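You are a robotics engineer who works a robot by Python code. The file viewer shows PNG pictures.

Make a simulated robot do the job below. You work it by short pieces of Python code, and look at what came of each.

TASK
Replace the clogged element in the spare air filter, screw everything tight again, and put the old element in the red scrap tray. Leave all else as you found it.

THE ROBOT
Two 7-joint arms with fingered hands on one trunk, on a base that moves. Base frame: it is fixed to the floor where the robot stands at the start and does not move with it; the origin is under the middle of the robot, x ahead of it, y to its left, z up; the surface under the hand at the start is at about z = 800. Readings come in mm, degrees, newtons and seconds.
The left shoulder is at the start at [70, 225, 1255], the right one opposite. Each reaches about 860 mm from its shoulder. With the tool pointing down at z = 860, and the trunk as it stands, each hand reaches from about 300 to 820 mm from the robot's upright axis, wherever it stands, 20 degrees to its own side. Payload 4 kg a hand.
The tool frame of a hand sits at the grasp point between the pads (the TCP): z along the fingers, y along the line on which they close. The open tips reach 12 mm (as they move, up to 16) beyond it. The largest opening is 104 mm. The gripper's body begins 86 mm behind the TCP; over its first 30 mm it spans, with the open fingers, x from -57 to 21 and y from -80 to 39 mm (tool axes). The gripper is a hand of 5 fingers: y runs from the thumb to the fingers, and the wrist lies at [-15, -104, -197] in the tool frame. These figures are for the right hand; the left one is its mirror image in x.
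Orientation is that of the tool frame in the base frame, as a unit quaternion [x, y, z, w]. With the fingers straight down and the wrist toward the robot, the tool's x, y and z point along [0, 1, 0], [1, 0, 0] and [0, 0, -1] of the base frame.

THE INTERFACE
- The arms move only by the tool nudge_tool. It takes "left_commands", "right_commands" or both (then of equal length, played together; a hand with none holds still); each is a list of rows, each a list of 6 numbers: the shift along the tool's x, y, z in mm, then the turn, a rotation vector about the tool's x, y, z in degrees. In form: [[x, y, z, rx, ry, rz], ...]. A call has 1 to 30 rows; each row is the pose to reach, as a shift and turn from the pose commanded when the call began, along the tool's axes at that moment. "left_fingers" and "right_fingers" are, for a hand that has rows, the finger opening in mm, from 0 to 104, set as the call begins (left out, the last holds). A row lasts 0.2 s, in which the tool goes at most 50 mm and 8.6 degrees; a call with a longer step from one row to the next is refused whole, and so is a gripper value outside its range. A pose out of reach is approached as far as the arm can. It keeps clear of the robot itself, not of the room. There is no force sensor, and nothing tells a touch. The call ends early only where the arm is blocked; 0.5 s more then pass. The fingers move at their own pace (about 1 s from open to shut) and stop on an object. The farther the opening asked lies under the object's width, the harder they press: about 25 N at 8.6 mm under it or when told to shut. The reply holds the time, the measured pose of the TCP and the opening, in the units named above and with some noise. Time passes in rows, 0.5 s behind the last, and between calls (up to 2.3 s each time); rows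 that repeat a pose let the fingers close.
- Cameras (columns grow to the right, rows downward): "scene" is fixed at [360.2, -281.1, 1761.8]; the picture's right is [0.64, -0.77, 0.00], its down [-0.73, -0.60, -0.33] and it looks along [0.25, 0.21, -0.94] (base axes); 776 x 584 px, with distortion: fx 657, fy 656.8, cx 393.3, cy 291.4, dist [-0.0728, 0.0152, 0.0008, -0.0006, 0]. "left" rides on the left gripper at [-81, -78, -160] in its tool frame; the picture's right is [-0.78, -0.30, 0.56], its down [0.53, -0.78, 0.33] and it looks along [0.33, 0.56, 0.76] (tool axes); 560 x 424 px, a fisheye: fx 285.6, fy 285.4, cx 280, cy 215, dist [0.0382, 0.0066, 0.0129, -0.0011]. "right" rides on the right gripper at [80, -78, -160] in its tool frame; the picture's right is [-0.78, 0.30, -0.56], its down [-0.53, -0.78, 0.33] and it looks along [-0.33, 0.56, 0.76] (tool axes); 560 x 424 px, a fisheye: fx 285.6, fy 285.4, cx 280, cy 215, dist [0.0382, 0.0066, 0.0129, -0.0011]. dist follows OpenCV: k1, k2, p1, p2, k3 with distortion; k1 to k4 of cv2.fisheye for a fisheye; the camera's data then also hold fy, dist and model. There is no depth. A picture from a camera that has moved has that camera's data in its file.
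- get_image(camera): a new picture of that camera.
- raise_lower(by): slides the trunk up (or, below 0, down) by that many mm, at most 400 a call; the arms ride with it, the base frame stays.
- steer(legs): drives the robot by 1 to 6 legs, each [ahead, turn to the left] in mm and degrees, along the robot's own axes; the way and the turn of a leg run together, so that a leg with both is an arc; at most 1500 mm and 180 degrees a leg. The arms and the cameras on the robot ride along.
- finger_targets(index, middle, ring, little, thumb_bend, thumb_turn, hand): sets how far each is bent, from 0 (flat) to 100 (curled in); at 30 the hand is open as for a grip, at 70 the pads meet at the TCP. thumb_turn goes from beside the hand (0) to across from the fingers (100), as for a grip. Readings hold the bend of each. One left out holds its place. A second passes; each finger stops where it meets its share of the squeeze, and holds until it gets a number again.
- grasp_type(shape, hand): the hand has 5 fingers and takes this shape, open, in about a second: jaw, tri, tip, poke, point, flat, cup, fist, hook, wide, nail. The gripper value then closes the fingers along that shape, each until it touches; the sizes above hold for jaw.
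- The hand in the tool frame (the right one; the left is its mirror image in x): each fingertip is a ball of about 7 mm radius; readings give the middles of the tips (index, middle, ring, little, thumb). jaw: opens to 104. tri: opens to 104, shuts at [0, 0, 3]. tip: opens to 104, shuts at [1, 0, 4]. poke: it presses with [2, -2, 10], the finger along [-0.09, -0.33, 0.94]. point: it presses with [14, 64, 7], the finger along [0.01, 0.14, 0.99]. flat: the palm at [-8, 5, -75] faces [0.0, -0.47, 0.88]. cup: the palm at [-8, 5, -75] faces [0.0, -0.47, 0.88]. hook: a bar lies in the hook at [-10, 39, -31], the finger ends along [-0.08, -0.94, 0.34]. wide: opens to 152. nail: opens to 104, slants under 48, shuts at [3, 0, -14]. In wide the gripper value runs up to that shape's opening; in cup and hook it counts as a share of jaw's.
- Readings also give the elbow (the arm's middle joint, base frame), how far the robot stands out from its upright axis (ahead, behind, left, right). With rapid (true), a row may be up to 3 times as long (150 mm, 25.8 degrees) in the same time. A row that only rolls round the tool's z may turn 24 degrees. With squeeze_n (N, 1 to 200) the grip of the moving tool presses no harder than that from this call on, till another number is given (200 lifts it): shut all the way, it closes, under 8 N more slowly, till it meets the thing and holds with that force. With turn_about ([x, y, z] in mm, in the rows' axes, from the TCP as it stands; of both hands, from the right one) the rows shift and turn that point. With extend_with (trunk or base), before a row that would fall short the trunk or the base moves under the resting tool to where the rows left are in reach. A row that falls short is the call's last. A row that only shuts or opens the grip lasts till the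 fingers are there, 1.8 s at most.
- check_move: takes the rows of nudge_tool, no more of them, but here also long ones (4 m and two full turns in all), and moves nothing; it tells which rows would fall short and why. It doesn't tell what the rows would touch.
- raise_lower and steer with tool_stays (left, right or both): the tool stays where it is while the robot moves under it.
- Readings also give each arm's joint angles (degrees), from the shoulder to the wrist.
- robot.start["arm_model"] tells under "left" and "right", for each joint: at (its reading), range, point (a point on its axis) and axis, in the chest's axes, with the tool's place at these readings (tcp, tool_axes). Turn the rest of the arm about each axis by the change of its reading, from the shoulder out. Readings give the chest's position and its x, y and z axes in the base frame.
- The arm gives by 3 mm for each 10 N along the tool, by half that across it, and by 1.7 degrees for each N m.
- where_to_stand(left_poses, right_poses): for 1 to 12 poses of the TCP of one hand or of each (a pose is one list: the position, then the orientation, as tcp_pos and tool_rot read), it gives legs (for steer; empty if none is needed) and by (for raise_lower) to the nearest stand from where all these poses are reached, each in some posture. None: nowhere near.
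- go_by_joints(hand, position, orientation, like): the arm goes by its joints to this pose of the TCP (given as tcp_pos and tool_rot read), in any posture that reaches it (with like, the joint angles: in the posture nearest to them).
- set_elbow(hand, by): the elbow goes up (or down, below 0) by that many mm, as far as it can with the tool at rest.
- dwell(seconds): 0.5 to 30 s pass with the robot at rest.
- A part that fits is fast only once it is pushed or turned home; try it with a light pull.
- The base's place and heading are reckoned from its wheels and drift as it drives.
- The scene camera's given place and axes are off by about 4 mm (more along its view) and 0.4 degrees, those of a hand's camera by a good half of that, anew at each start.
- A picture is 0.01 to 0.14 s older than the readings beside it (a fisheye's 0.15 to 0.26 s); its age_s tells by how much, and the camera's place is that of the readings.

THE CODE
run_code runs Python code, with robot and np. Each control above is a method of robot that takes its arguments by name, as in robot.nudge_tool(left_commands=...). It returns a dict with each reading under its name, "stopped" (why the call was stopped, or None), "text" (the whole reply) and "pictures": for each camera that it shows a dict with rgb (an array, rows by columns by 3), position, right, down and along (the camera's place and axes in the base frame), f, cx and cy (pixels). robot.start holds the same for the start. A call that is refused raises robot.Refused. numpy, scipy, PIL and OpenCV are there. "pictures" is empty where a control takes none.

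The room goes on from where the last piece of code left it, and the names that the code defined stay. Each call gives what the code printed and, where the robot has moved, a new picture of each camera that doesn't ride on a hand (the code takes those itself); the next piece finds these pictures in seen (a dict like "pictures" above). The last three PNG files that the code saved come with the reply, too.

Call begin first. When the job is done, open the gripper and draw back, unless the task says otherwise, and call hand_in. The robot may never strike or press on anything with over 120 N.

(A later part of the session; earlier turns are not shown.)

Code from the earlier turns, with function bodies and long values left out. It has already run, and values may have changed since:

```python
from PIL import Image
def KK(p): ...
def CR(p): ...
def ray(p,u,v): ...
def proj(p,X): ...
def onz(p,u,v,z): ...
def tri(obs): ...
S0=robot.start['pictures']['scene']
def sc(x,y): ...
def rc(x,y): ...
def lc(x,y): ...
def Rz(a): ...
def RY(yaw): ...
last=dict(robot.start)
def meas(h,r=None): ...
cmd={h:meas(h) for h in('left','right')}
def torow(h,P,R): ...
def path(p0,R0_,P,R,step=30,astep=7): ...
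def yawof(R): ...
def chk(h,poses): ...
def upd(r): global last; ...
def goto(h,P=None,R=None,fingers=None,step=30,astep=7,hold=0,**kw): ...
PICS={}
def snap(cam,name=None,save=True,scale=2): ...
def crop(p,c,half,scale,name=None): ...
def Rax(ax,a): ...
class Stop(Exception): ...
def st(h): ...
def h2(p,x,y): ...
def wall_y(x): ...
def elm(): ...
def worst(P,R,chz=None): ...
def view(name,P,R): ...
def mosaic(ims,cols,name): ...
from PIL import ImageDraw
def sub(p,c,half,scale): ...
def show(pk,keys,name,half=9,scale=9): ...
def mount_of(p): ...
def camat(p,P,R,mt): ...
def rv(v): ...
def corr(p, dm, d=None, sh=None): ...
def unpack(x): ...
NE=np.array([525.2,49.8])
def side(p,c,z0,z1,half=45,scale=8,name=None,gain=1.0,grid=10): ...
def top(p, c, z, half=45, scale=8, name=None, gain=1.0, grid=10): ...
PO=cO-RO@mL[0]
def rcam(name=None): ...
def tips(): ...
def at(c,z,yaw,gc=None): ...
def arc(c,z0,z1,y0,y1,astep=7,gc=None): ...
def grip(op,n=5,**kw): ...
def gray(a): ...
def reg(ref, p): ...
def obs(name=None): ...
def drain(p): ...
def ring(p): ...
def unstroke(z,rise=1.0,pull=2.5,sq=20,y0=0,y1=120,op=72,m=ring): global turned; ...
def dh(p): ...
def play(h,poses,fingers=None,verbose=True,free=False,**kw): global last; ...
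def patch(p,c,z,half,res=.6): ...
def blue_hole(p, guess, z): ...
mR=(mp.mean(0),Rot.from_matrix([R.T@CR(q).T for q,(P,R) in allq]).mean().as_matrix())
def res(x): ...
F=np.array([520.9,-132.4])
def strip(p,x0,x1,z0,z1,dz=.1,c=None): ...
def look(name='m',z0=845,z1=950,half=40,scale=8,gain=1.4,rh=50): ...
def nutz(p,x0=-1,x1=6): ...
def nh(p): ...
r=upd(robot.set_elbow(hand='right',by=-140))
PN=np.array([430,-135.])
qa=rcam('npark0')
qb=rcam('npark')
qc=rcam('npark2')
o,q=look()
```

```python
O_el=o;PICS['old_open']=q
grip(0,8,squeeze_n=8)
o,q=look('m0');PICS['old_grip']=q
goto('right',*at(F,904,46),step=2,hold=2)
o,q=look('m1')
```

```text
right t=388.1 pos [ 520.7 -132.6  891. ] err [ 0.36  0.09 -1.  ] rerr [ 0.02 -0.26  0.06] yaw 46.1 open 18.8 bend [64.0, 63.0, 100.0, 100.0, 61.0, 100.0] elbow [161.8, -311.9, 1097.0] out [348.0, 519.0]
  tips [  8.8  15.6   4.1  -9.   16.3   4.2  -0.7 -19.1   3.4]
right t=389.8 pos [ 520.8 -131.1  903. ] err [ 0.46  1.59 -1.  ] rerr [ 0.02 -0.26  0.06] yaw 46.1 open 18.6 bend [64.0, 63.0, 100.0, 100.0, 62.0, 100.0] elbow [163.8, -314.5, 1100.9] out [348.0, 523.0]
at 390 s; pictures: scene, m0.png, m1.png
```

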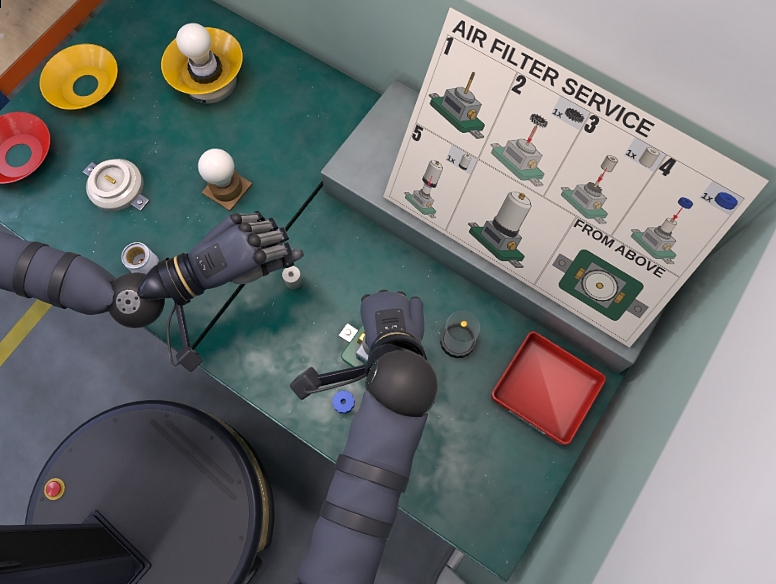

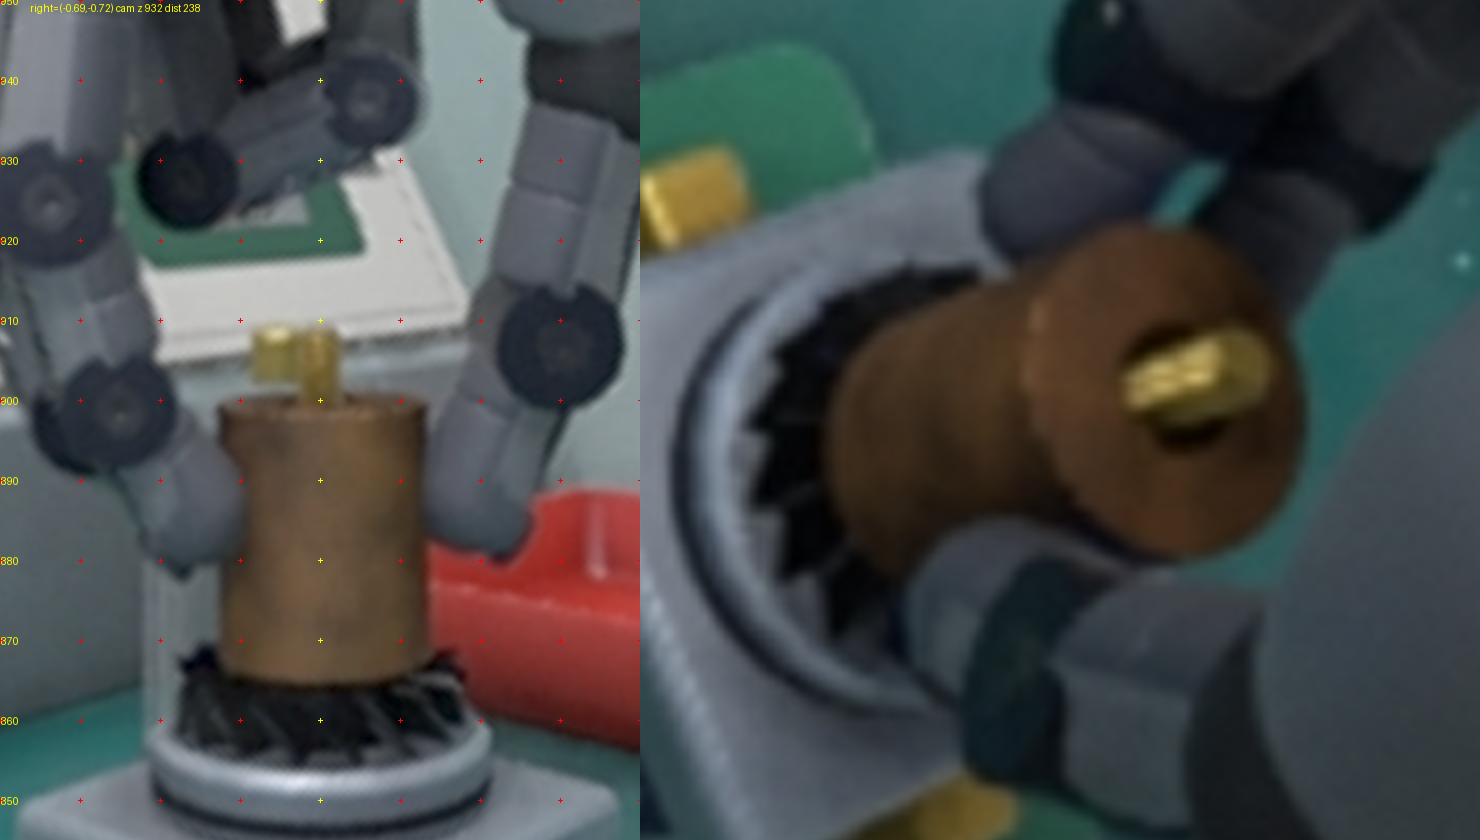

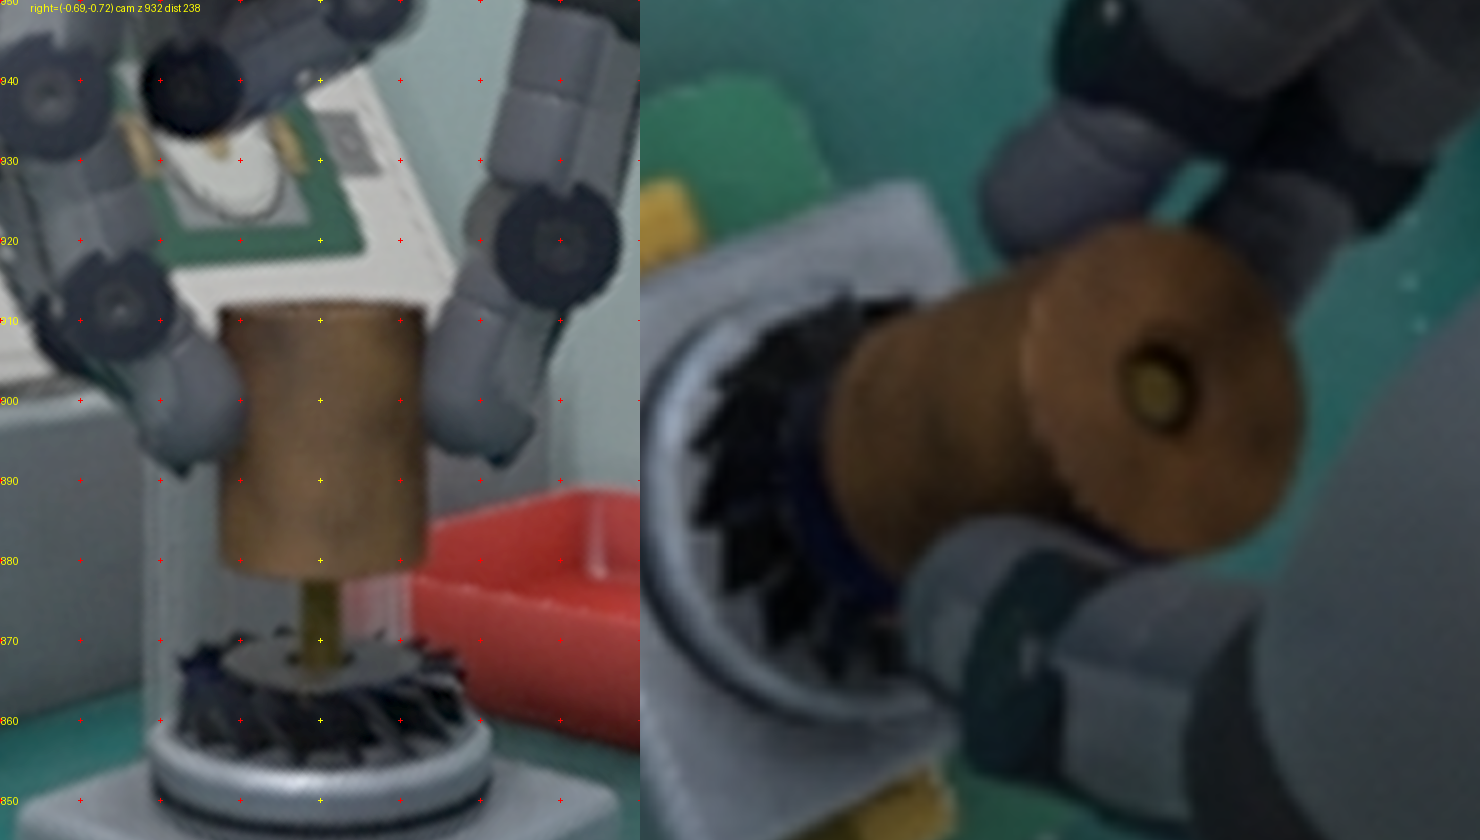

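```python
goto('right',*at(F,938,46),step=4,hold=2)
o,q=look('m0');PICS['old_above']=q;PICS['old_above_o']=o
goto('right',*at(F,955,46),step=10)
TD=np.array([628,-338.])
print([worst(*at(TD,z,y)) for z in(955,830) for y in(-20,-10,0)])
goto('right',*at((590,-200),955,0),step=20,free=True)
goto('right',*at(TD,945,-15),step=20,free=True)
goto('right',*at(TD,875,-15),step=15,hold=2,free=True)
q=rcam('r');Image.fromarray(q['rgb']).resize((1120,848),Image.LANCZOS).save('r.png')
top(q,TD,835,80,5,name='m',grid=20);
```

```text
right t=392.1 pos [ 522.  -131.7  938.6] err [1.66 0.99 0.6 ] rerr [ 0.17 -0.19  0.06] yaw 46.1 open 19.0 bend [64.0, 64.0, 100.0, 100.0, 62.0, 100.0] elbow [168.6, -322.2, 1109.7] out [348.0, 531.0]
right t=393.0 pos [ 521.3 -131.9  954.2] err [ 0.96  0.79 -0.8 ] rerr [ 0.06 -0.15 -0.05] yaw 46.0 open 19.0 bend [64.0, 64.0, 100.0, 100.0, 62.0, 100.0] elbow [168.6, -326.4, 1114.4] out [348.0, 536.0]
[(118, 545), (115, 551), (115, 560), (160, 596), (159, 602), (161, 610)]
right t=394.7 pos [ 590.  -197.4  953.7] err [ 0.6  2.4 -1.3] rerr [-0.08  0.08 -0.16] yaw -0.2 open 19.0 bend [64.0, 63.0, 100.0, 100.0, 62.0, 100.0] elbow [190.9, -296.9, 1096.6] out [348.0, 502.0]
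right t=396.8 pos [ 627.6 -337.4  947.2] err [0.13 0.25 2.2 ] rerr [0.09 0.07 0.14] yaw -14.9 open 17.9 bend [64.0, 63.0, 100.0, 100.0, 62.0, 100.0] elbow [213.5, -303.1, 1121.5] out [347.0, 536.0]
right t=398.3 pos [ 629.  -336.6  875. ] err [1.53 1.05 0.  ] rerr [0.   0.   0.05] yaw -15.0 open 18.4 bend [63.0, 64.0, 100.0, 100.0, 62.0, 100.0] elbow [218.3, -280.8, 1104.2] out [348.0, 535.0]
at 398 s; pictures: scene, m0.png, r.png, m.png
```

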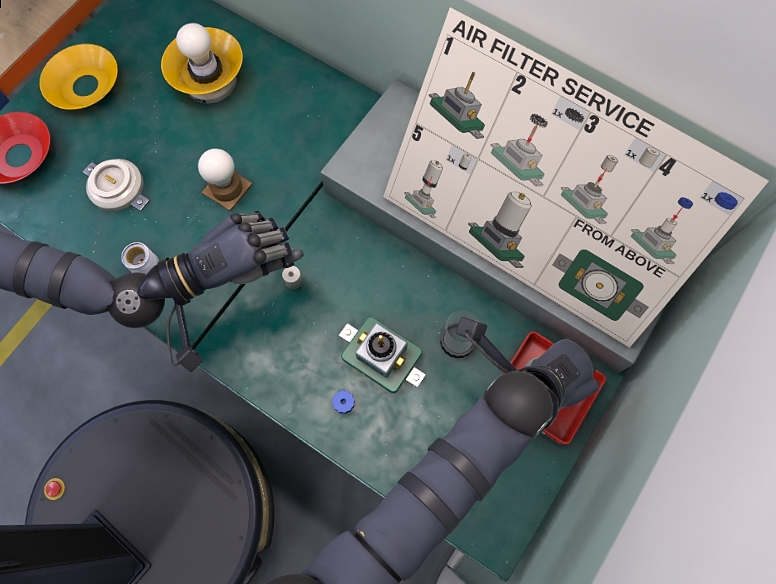

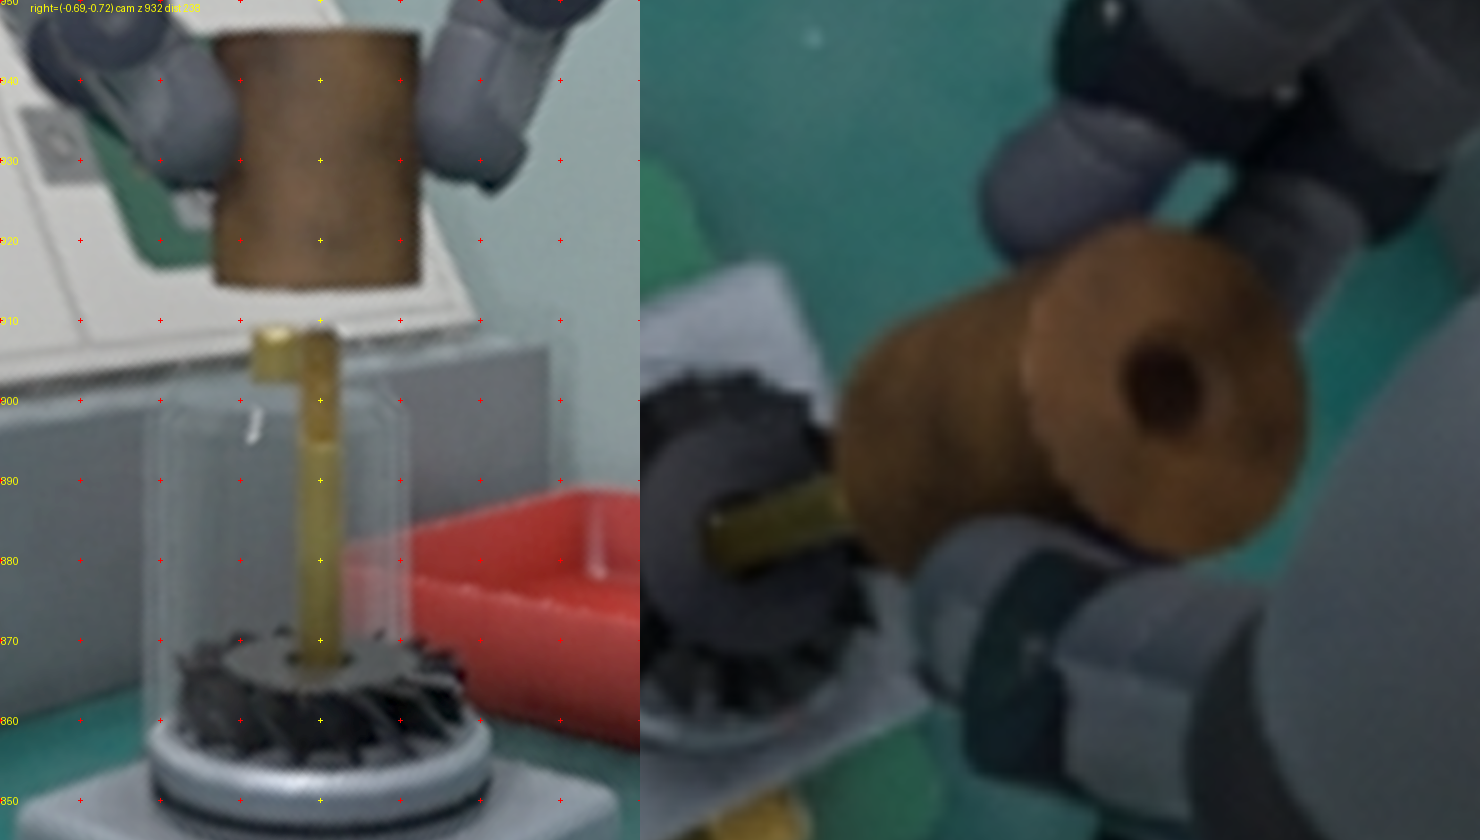

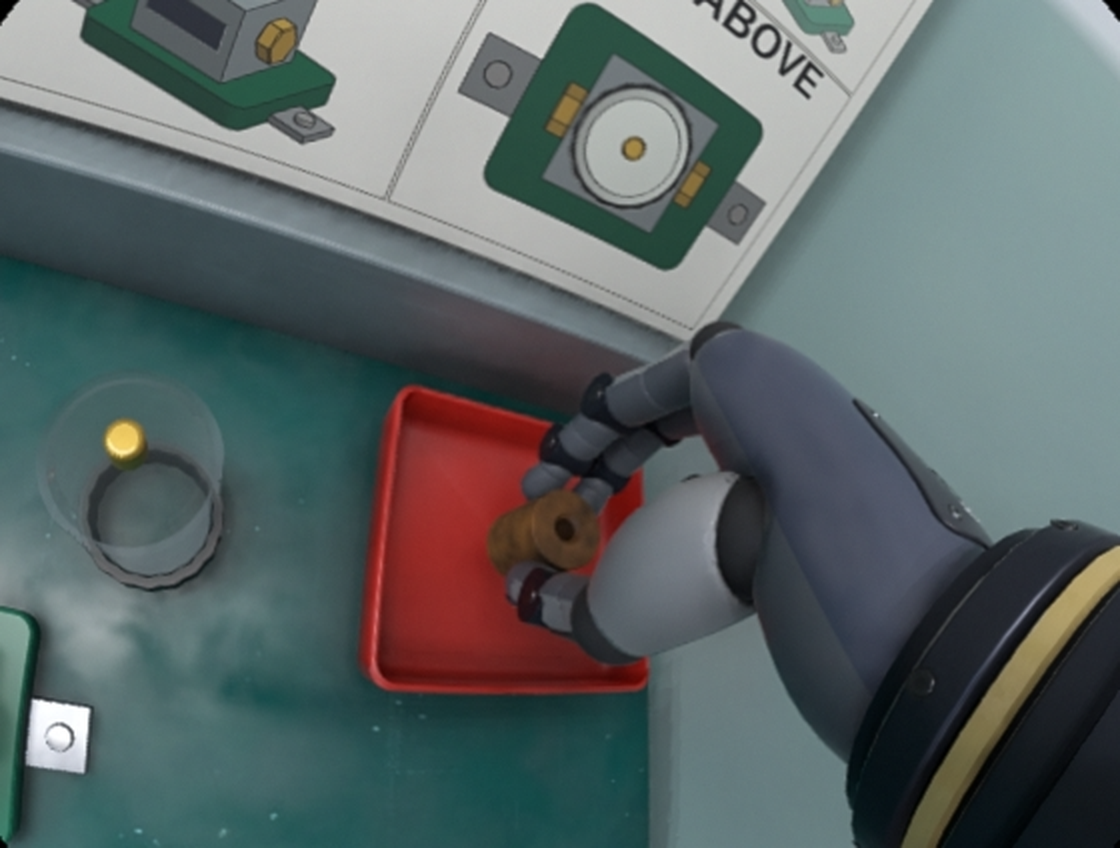

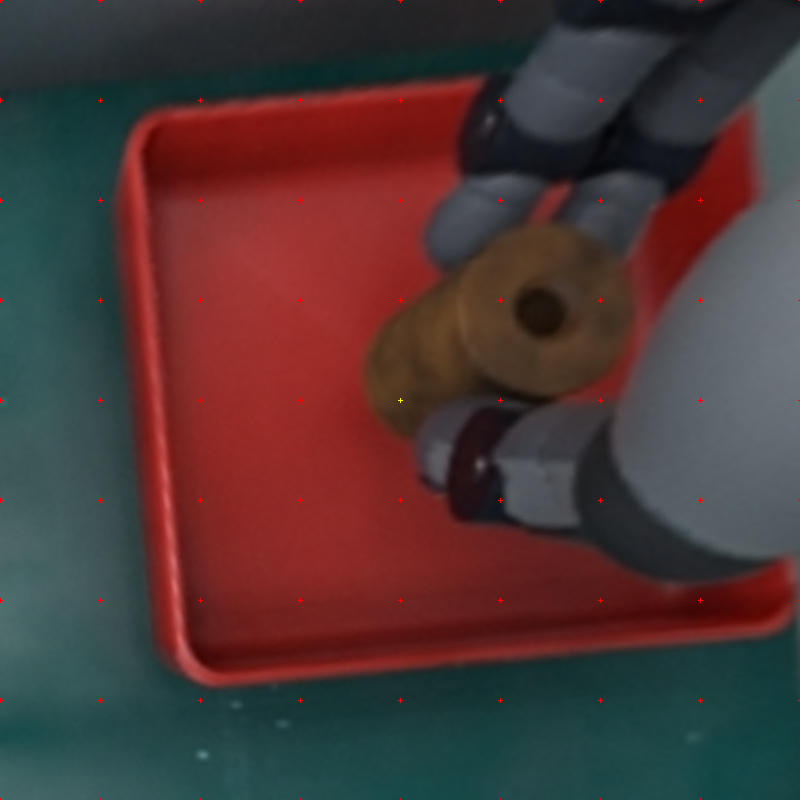

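```python
goto('right',*at(TD,835,-15),step=8,hold=1)
goto('right',*at(TD,827,-15),step=2,hold=2)
qa=rcam()
grip(38,5)
qb=rcam()
goto('right',*at(TD,880,-15),step=8,hold=2,free=True)
qc=rcam()
mosaic([sub(x,(262,272),60,5) for x in(qa,qb,qc)],3,'m0')
goto('right',*at(TD,945,-15),step=20,free=True)
goto('right',*at((590,-200),960,0),step=25,free=True)
goto('right',*at(F,965,20),step=25,free=True)
```

```text
right t=399.8 pos [ 629.4 -335.8  834.5] err [ 1.93  1.85 -0.5 ] rerr [0.   0.   0.14] yaw -14.9 open 18.4 bend [63.0, 63.0, 100.0, 100.0, 62.0, 100.0] elbow [225.6, -269.2, 1099.5] out [348.0, 534.0]
right t=401.1 pos [ 629.1 -337.1  826.6] err [ 1.63  0.55 -0.4 ] rerr [-0.09 -0.07  0.05] yaw -15.0 open 17.4 bend [63.0, 63.0, 100.0, 100.0, 63.0, 100.0] elbow [228.2, -267.3, 1099.7] out [348.0, 535.0]
right t=403.2 pos [ 630.2 -334.7  826.7] err [ 2.73  2.95 -0.3 ] rerr [0.   0.   0.05] yaw -15.0 open 35.9 bend [55.0, 55.0, 95.0, 96.0, 57.0, 100.0] elbow [228.2, -267.3, 1099.7] out [348.0, 535.0]
  tips [  8.6  26.1   4.3  -9.4  25.7   3.7   0.2 -26.8   2.7]
right t=405.1 pos [ 626.7 -337.1  880.2] err [-0.77  0.55  0.2 ] rerr [0.   0.   0.05] yaw -15.0 open 35.9 bend [55.0, 55.0, 95.0, 96.0, 57.0, 100.0] elbow [217.0, -285.5, 1108.4] out [348.0, 535.0]
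right t=406.4 pos [ 628.7 -336.3  944. ] err [ 1.23  1.35 -1.  ] rerr [0.   0.   0.05] yaw -15.0 open 35.9 bend [55.0, 55.0, 95.0, 96.0, 57.0, 100.0] elbow [215.0, -303.1, 1117.5] out [348.0, 535.0]
right t=408.0 pos [ 588.3 -198.1  958.4] err [-1.1  1.7 -1.6] rerr [-0.32 -0.   -0.16] yaw -0.2 open 35.9 bend [55.0, 55.0, 95.0, 96.0, 57.0, 100.0] elbow [187.5, -291.3, 1092.5] out [348.0, 499.0]
right t=409.3 pos [ 520.2 -130.9  964.3] err [-0.07  1.52 -0.7 ] rerr [0.   0.   0.04] yaw 20.0 open 35.9 bend [55.0, 55.0, 95.0, 96.0, 57.0, 100.0] elbow [154.4, -312.7, 1095.2] out [348.0, 524.0]
at 409 s; pictures: scene, m0.png
```

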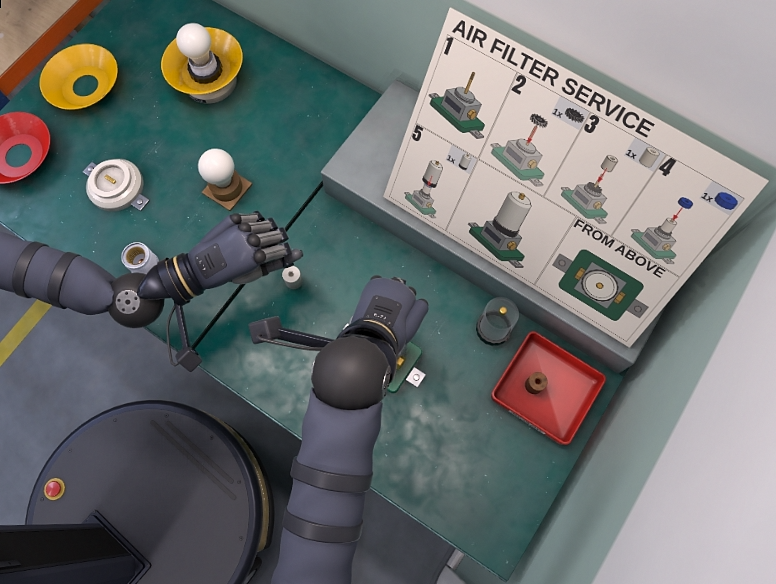

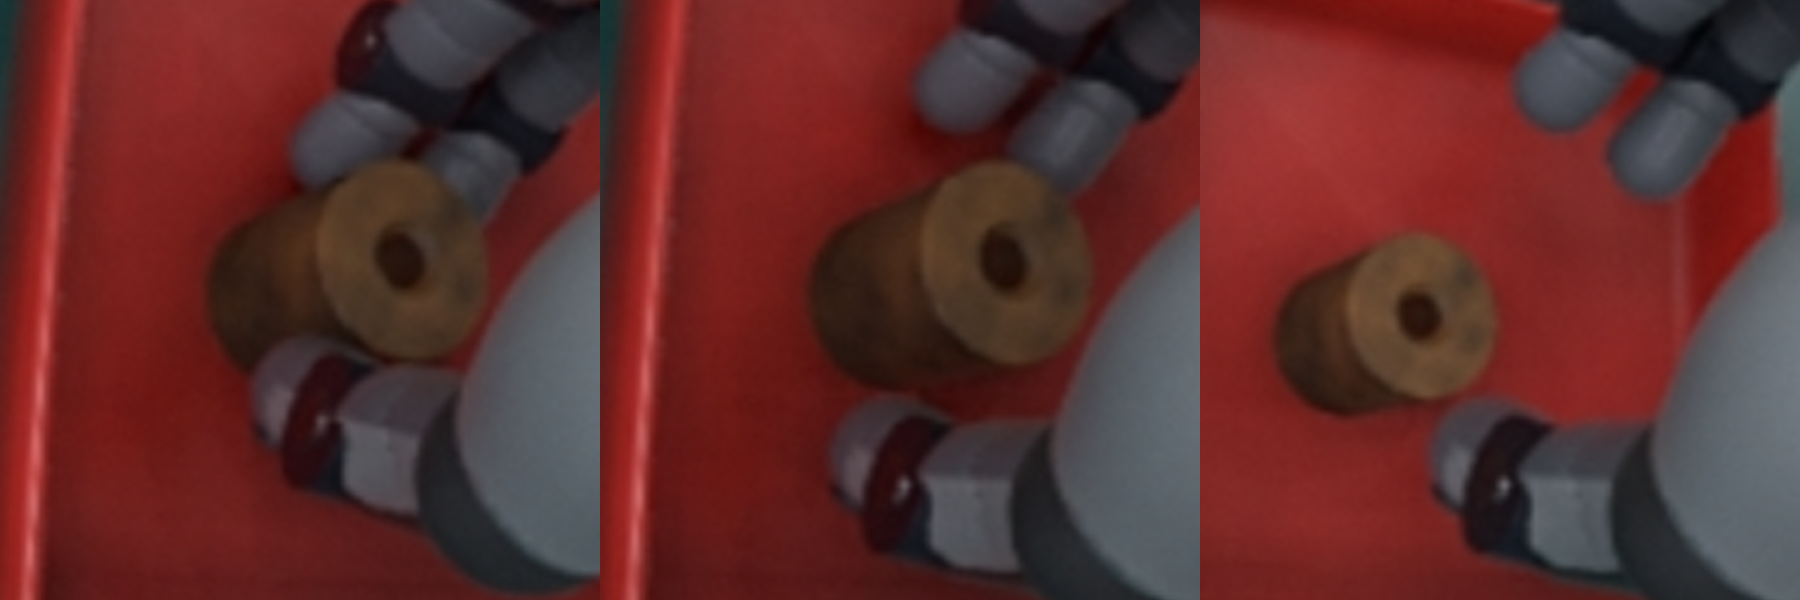

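```python
qd=rcam('bnow')
mosaic([Image.fromarray(x['rgb']).resize((840,636),Image.LANCZOS) for x in(qa,qb,qc,qd)],2,'m')
Image.fromarray(seen['scene']['rgb']).crop((420,250,620,450)).resize((1000,1000),Image.LANCZOS).save('s.png')
```

```text
at 409 s; pictures: m.png, s.png
```

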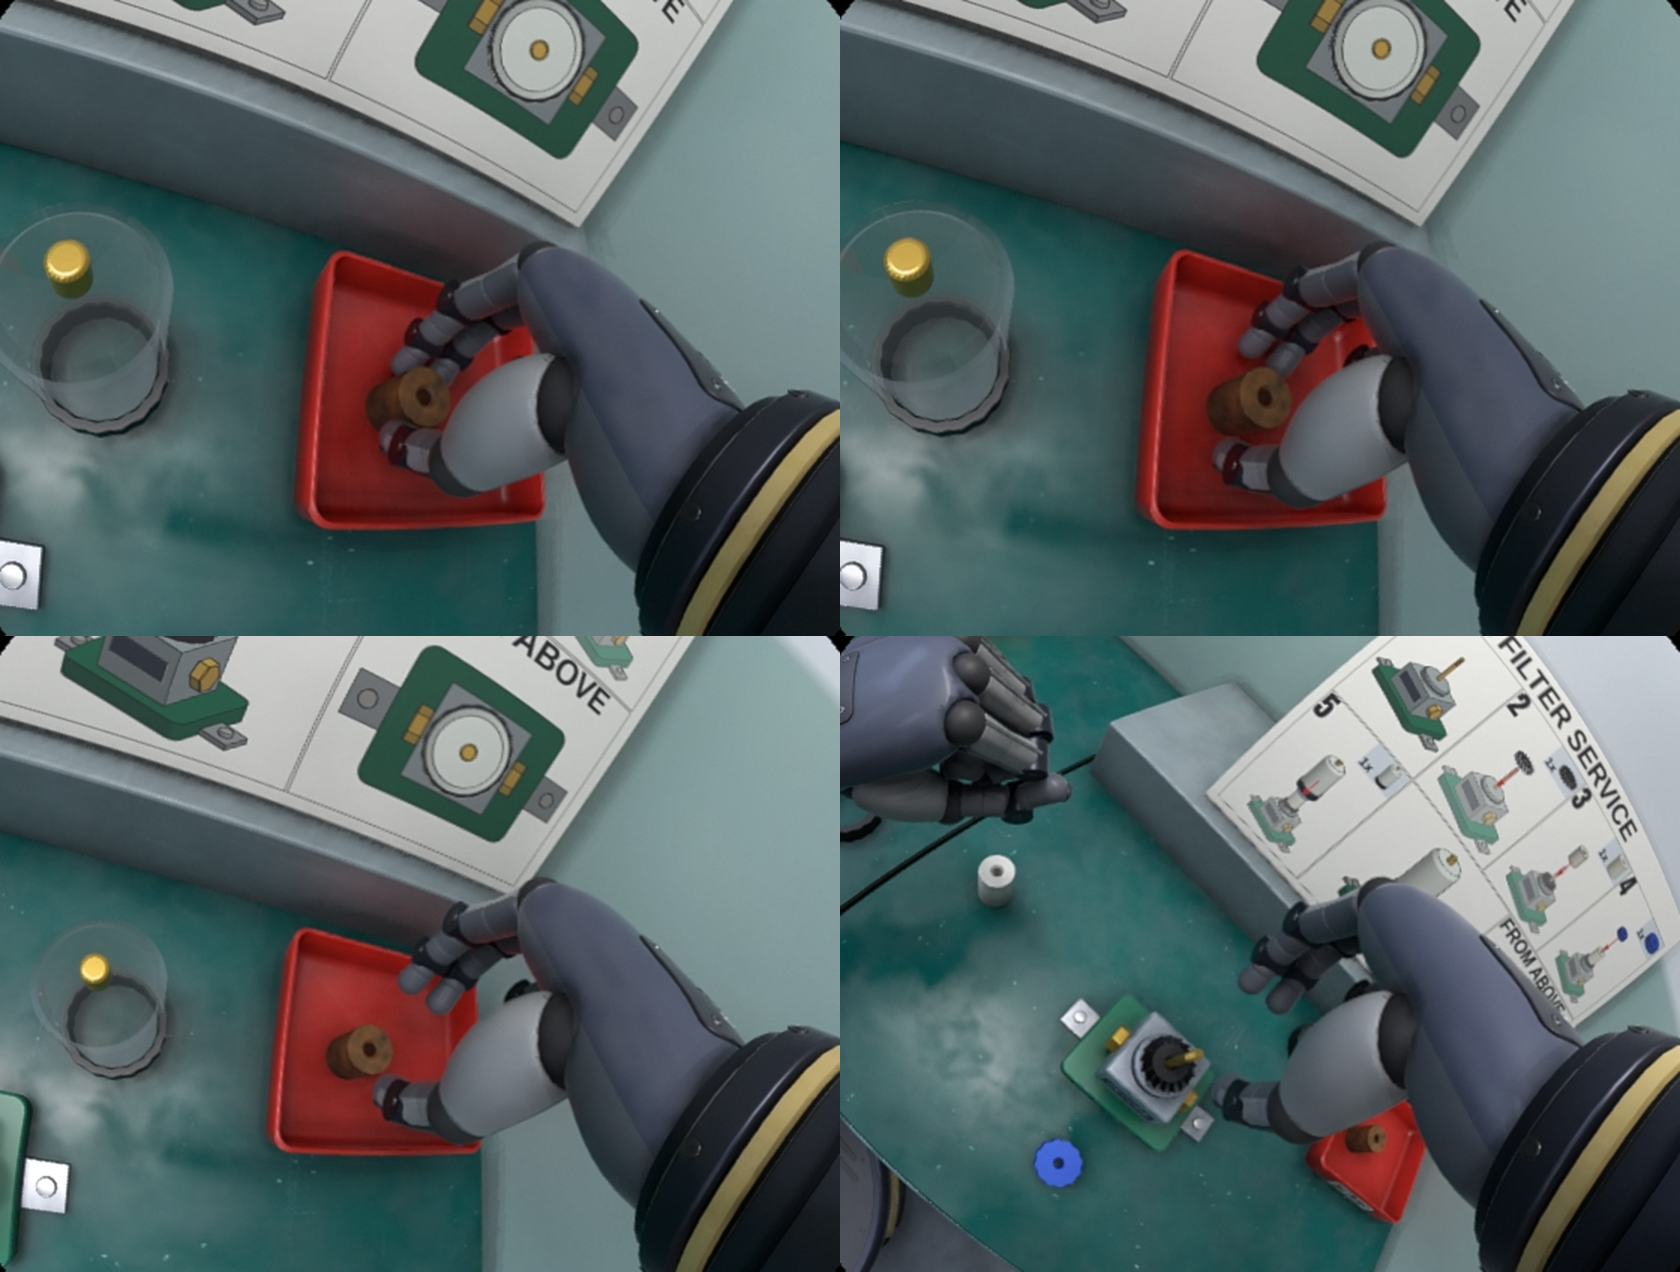

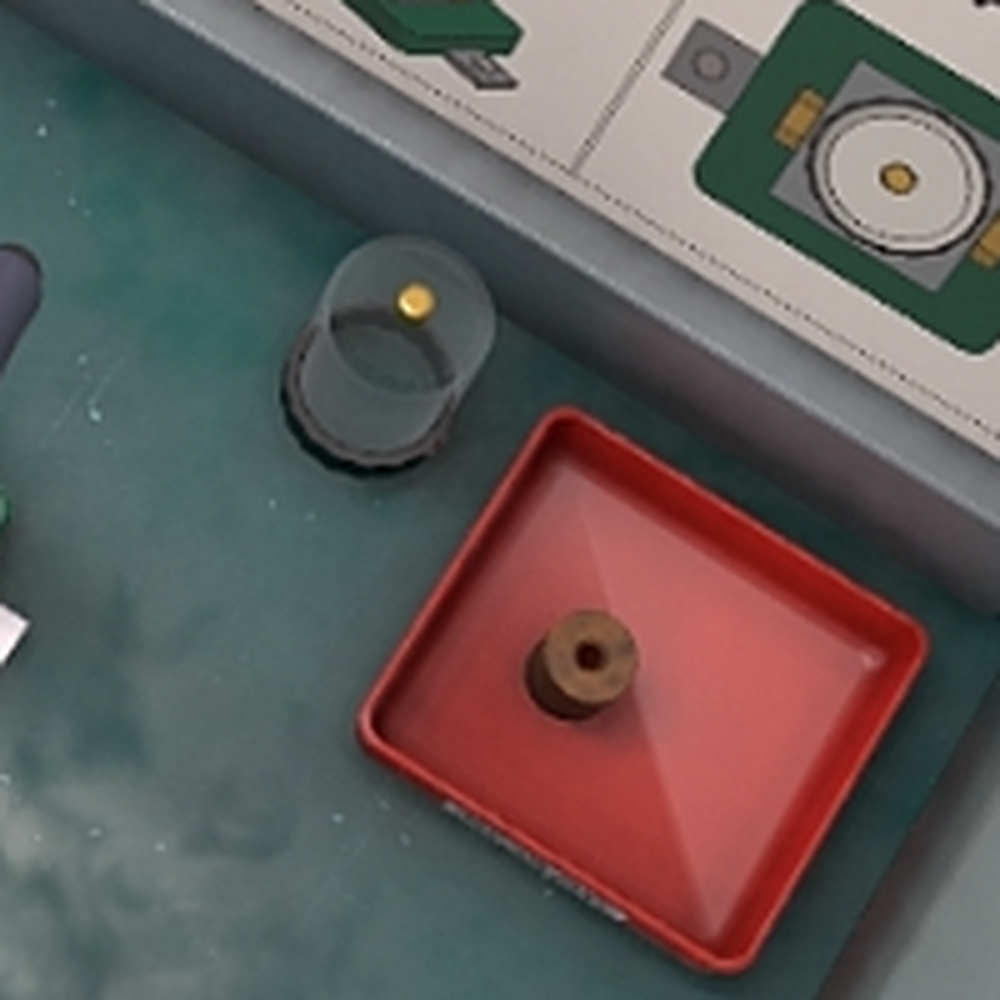

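```python
def gold(p,g,h=8):
    a=p['rgb'].astype(float);u,v=np.round(g).astype(int);w=a[v-h:v+h+1,u-h:u+h+1];b=w[...,0]-w[...,2];b=np.clip(b-0.5*b.max(),0,None)
    yy,xx=np.mgrid[-h:h+1,-h:h+1];return np.array([u+(b*xx).sum()/b.sum(),v+(b*yy).sum()/b.sum()])
SH=np.array([-6,-12.8,0])
for i in range(2):
    s=snap('scene');uv=gold(s,(503,310));print(uv,onz(s,*uv,896)+SH);upd(robot.dwell(seconds=2))
print('before',onz(S0,464,324,896)+SH)
o=obs();Image.fromarray(o['rgb']).resize((1120,848),Image.LANCZOS).save('o.png')
print(last['text'])
```

```text
[502.77 309.91] [ 661.38 -235.6   896.  ]
[502.76 309.93] [ 661.35 -235.6   896.  ]
before [ 610.96 -206.64  896.  ]
time_s: 413.3
left_tcp_pos: [545.0, 37.8, 932.7]
left_tool_rot: [0.761, 0.431, 0.339, 0.347]
left_opening: 0.1
left_shape: fist
left_bend: [100.0, 100.0, 100.0, 100.0, 86.0, 85.0]
left_fingertips: [[-4.9, -4.8, -58.8], [8.7, -7.5, -57.2], [25.2, -10.3, -62.1], [37.0, -8.9, -67.1], [-20.4, 18.3, -20.0]]
left_joint angles: [26.1, 12.0, -72.9, 80.0, -80.5, -42.2, 99.6]
left_elbow: [208.7, 405.9, 1031.8]
right_tcp_pos: [522.0, -132.1, 964.3]
right_tool_rot: [0.575, 0.818, 0.0, 0.0]
right_opening: 35.9
right_shape: tri
right_bend: [55.0, 55.0, 95.0, 96.0, 57.0, 100.0]
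right_fingertips: [[8.6, 26.1, 4.3], [-9.4, 25.7, 3.7], [-25.3, -7.2, -55.7], [-36.0, -8.0, -61.7], [0.2, -26.8, 2.7]]
right_joint angles: [17.7, 42.7, -21.3, 107.3, 42.1, -68.1, 8.6]
right_elbow: [154.4, -311.5, 1093.7]
trunk travel left (down, up): [-821.0, 119.0]
robot x, y, heading: [-5.5, 131.9, 0.1]
stands out: [595.0, 270.0, 348.0, 524.0]
chest position: [-11.5, 131.1, 1324.6]
chest axes: [[1.0, 0.0013, -0.0001], [-0.0013, 1.0, 0.0001], [0.0001, -0.0001, 1.0]]
at 413 s; pictures: scene, o.png
```

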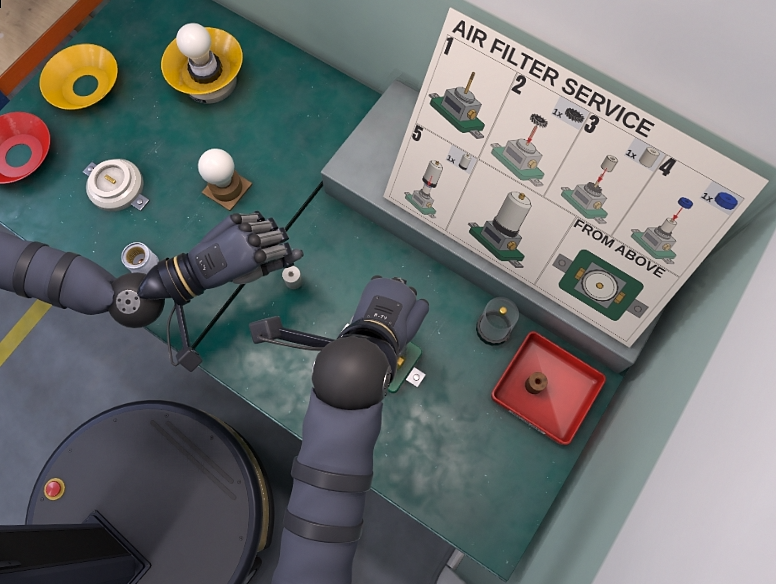

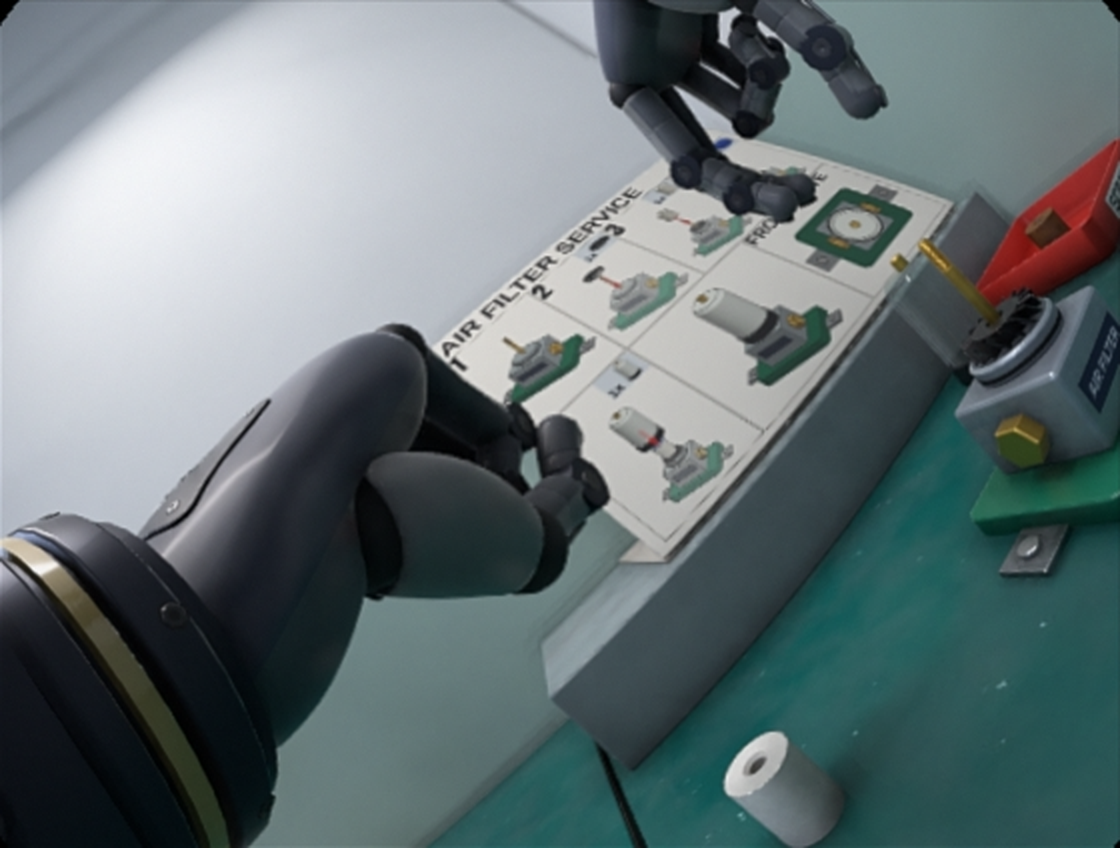

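```python
goto('left',PO+[0,50,70],step=20)
goto('left',PO+[0,200,150])
goto('right',*at(NE,965,46),step=25,fingers=46,free=True)
goto('right',*at(NE,865,46),step=20,hold=2,free=True)
def camcmd(q,h='right'): return camat(q,*cmd[h],mRc)
mRc=(mR[0]+np.array([-1.26,-0.78,0]),mR[1])
q=rcam('ne1');qq=camcmd(q)
mosaic([top(qq,NE,832.5,30,10),top(q,NE,832.5,30,10)],2,'m')
Image.fromarray(q['rgb']).resize((1120,848),Image.LANCZOS).save('r.png')
```

```text
left t=414.7 pos [ 545.6   88.2 1003.5] err [ 1.05 -1.85  1.61] rerr [-0.17  0.01 -0.04] yaw -42.7 open 0.1 bend [100.0, 100.0, 100.0, 100.0, 86.0, 85.0] elbow [211.1, 465.4, 1052.9] out [404.0, 523.0]
left t=416.4 pos [ 546.4  241.2 1082.2] err [1.85 1.15 0.31] rerr [-0.17  0.01 -0.04] yaw -42.7 open 0.1 bend [100.0, 100.0, 100.0, 100.0, 86.0, 85.0] elbow [175.1, 596.8, 1132.2] out [542.0, 523.0]
right t=418.6 pos [527.7  50.2 965. ] err [3.06 0.69 0.  ] rerr [ 0.13  0.32 -0.05] yaw 46.0 open 42.8 bend [52.0, 52.0, 95.0, 96.0, 54.0, 100.0] elbow [232.9, -222.8, 1076.8] out [541.0, 433.0]
right t=420.1 pos [525.9  51.9 863.2] err [ 1.26  2.39 -1.8 ] rerr [ 0.04  0.11 -0.05] yaw 46.0 open 42.8 bend [52.0, 52.0, 95.0, 96.0, 54.0, 100.0] elbow [208.8, -211.2, 1054.8] out [541.0, 422.0]
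at 420 s; pictures: scene, m.png, r.png
```

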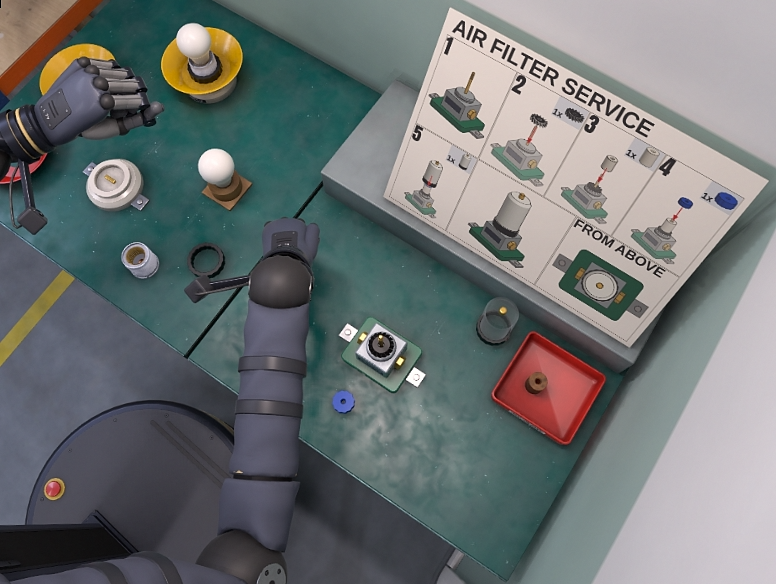

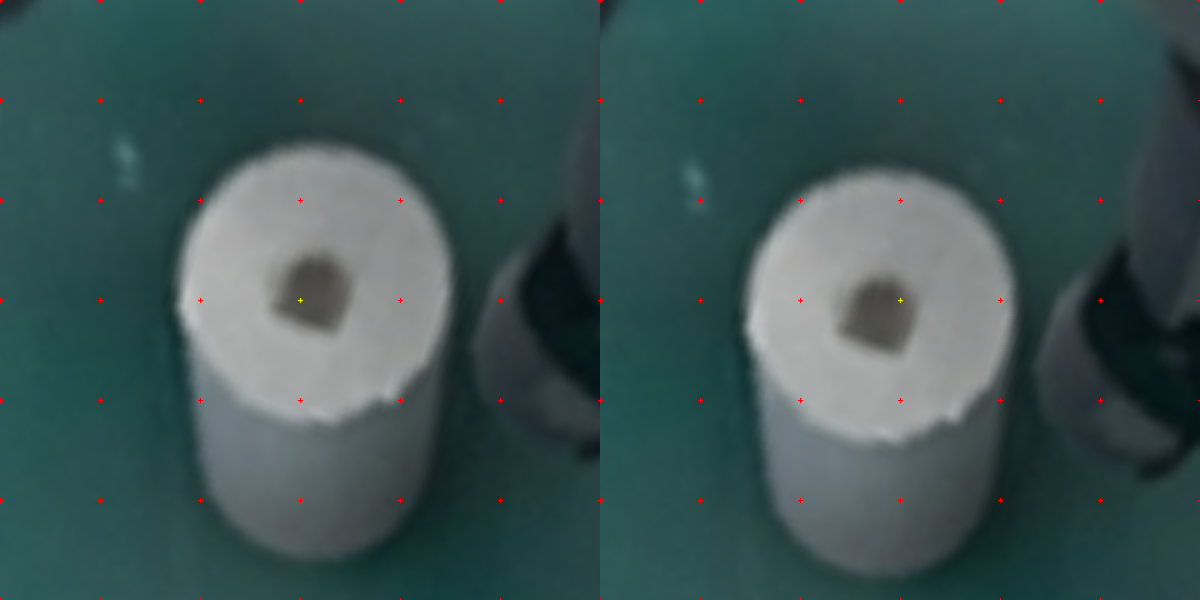

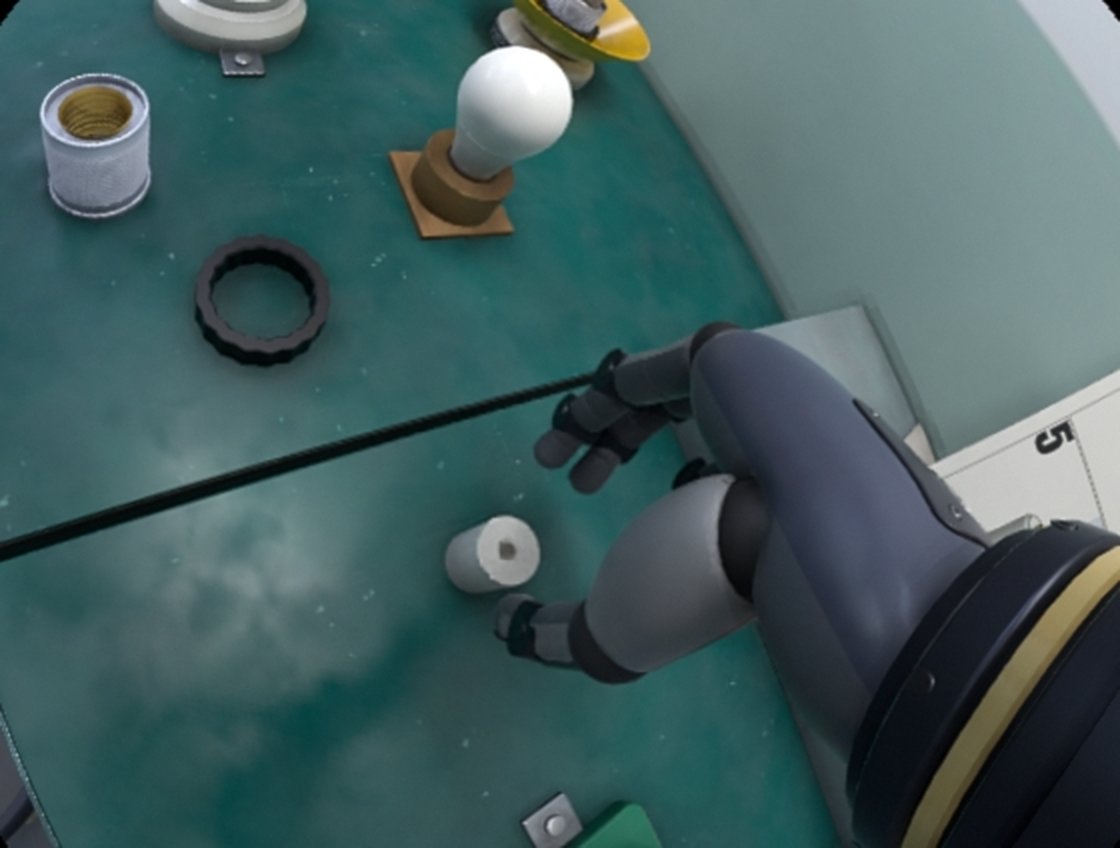

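```python
NEc=np.array([526.0,48.4])
goto('right',*at(NEc,825.5,46),step=8,hold=2,free=True)
q=rcam('ne2')
def cross(im,pts,c,half,scale,col='red'):
    d=ImageDraw.Draw(im)
    for u,v in pts:
        x=(u-c[0]+half)*scale-.5;y=(v-c[1]+half)*scale-.5;d.line([x-5,y,x+5,y],fill=col);d.line([x,y-5,x,y+5],fill=col)
    return im
def circ(p,c,z,r,n=24): a=np.arange(n)*2*np.pi/n;return proj(p,np.c_[c[0]+r*np.cos(a),c[1]+r*np.sin(a),np.full(n,z)])
qo=camat(PICS['old_open'],*at(F,892,46),mRc);qn=camcmd(q)
mosaic([cross(sub(qo,(270,268),45,9),np.r_[circ(qo,F,899,13),circ(qo,F,867,13)],(270,268),45,9),cross(sub(qn,(270,268),45,9),np.r_[circ(qn,NEc,832.5,13),circ(qn,NEc,800.5,13)],(270,268),45,9)],2,'m')
```

```text
right t=421.6 pos [526.   49.8 825.2] err [ 0.56  1.69 -0.3 ] rerr [ 0.04  0.11 -0.05] yaw 46.0 open 42.8 bend [52.0, 52.0, 95.0, 96.0, 54.0, 100.0] elbow [204.3, -200.7, 1050.1] out [541.0, 415.0]
at 422 s; pictures: scene, m.png
```

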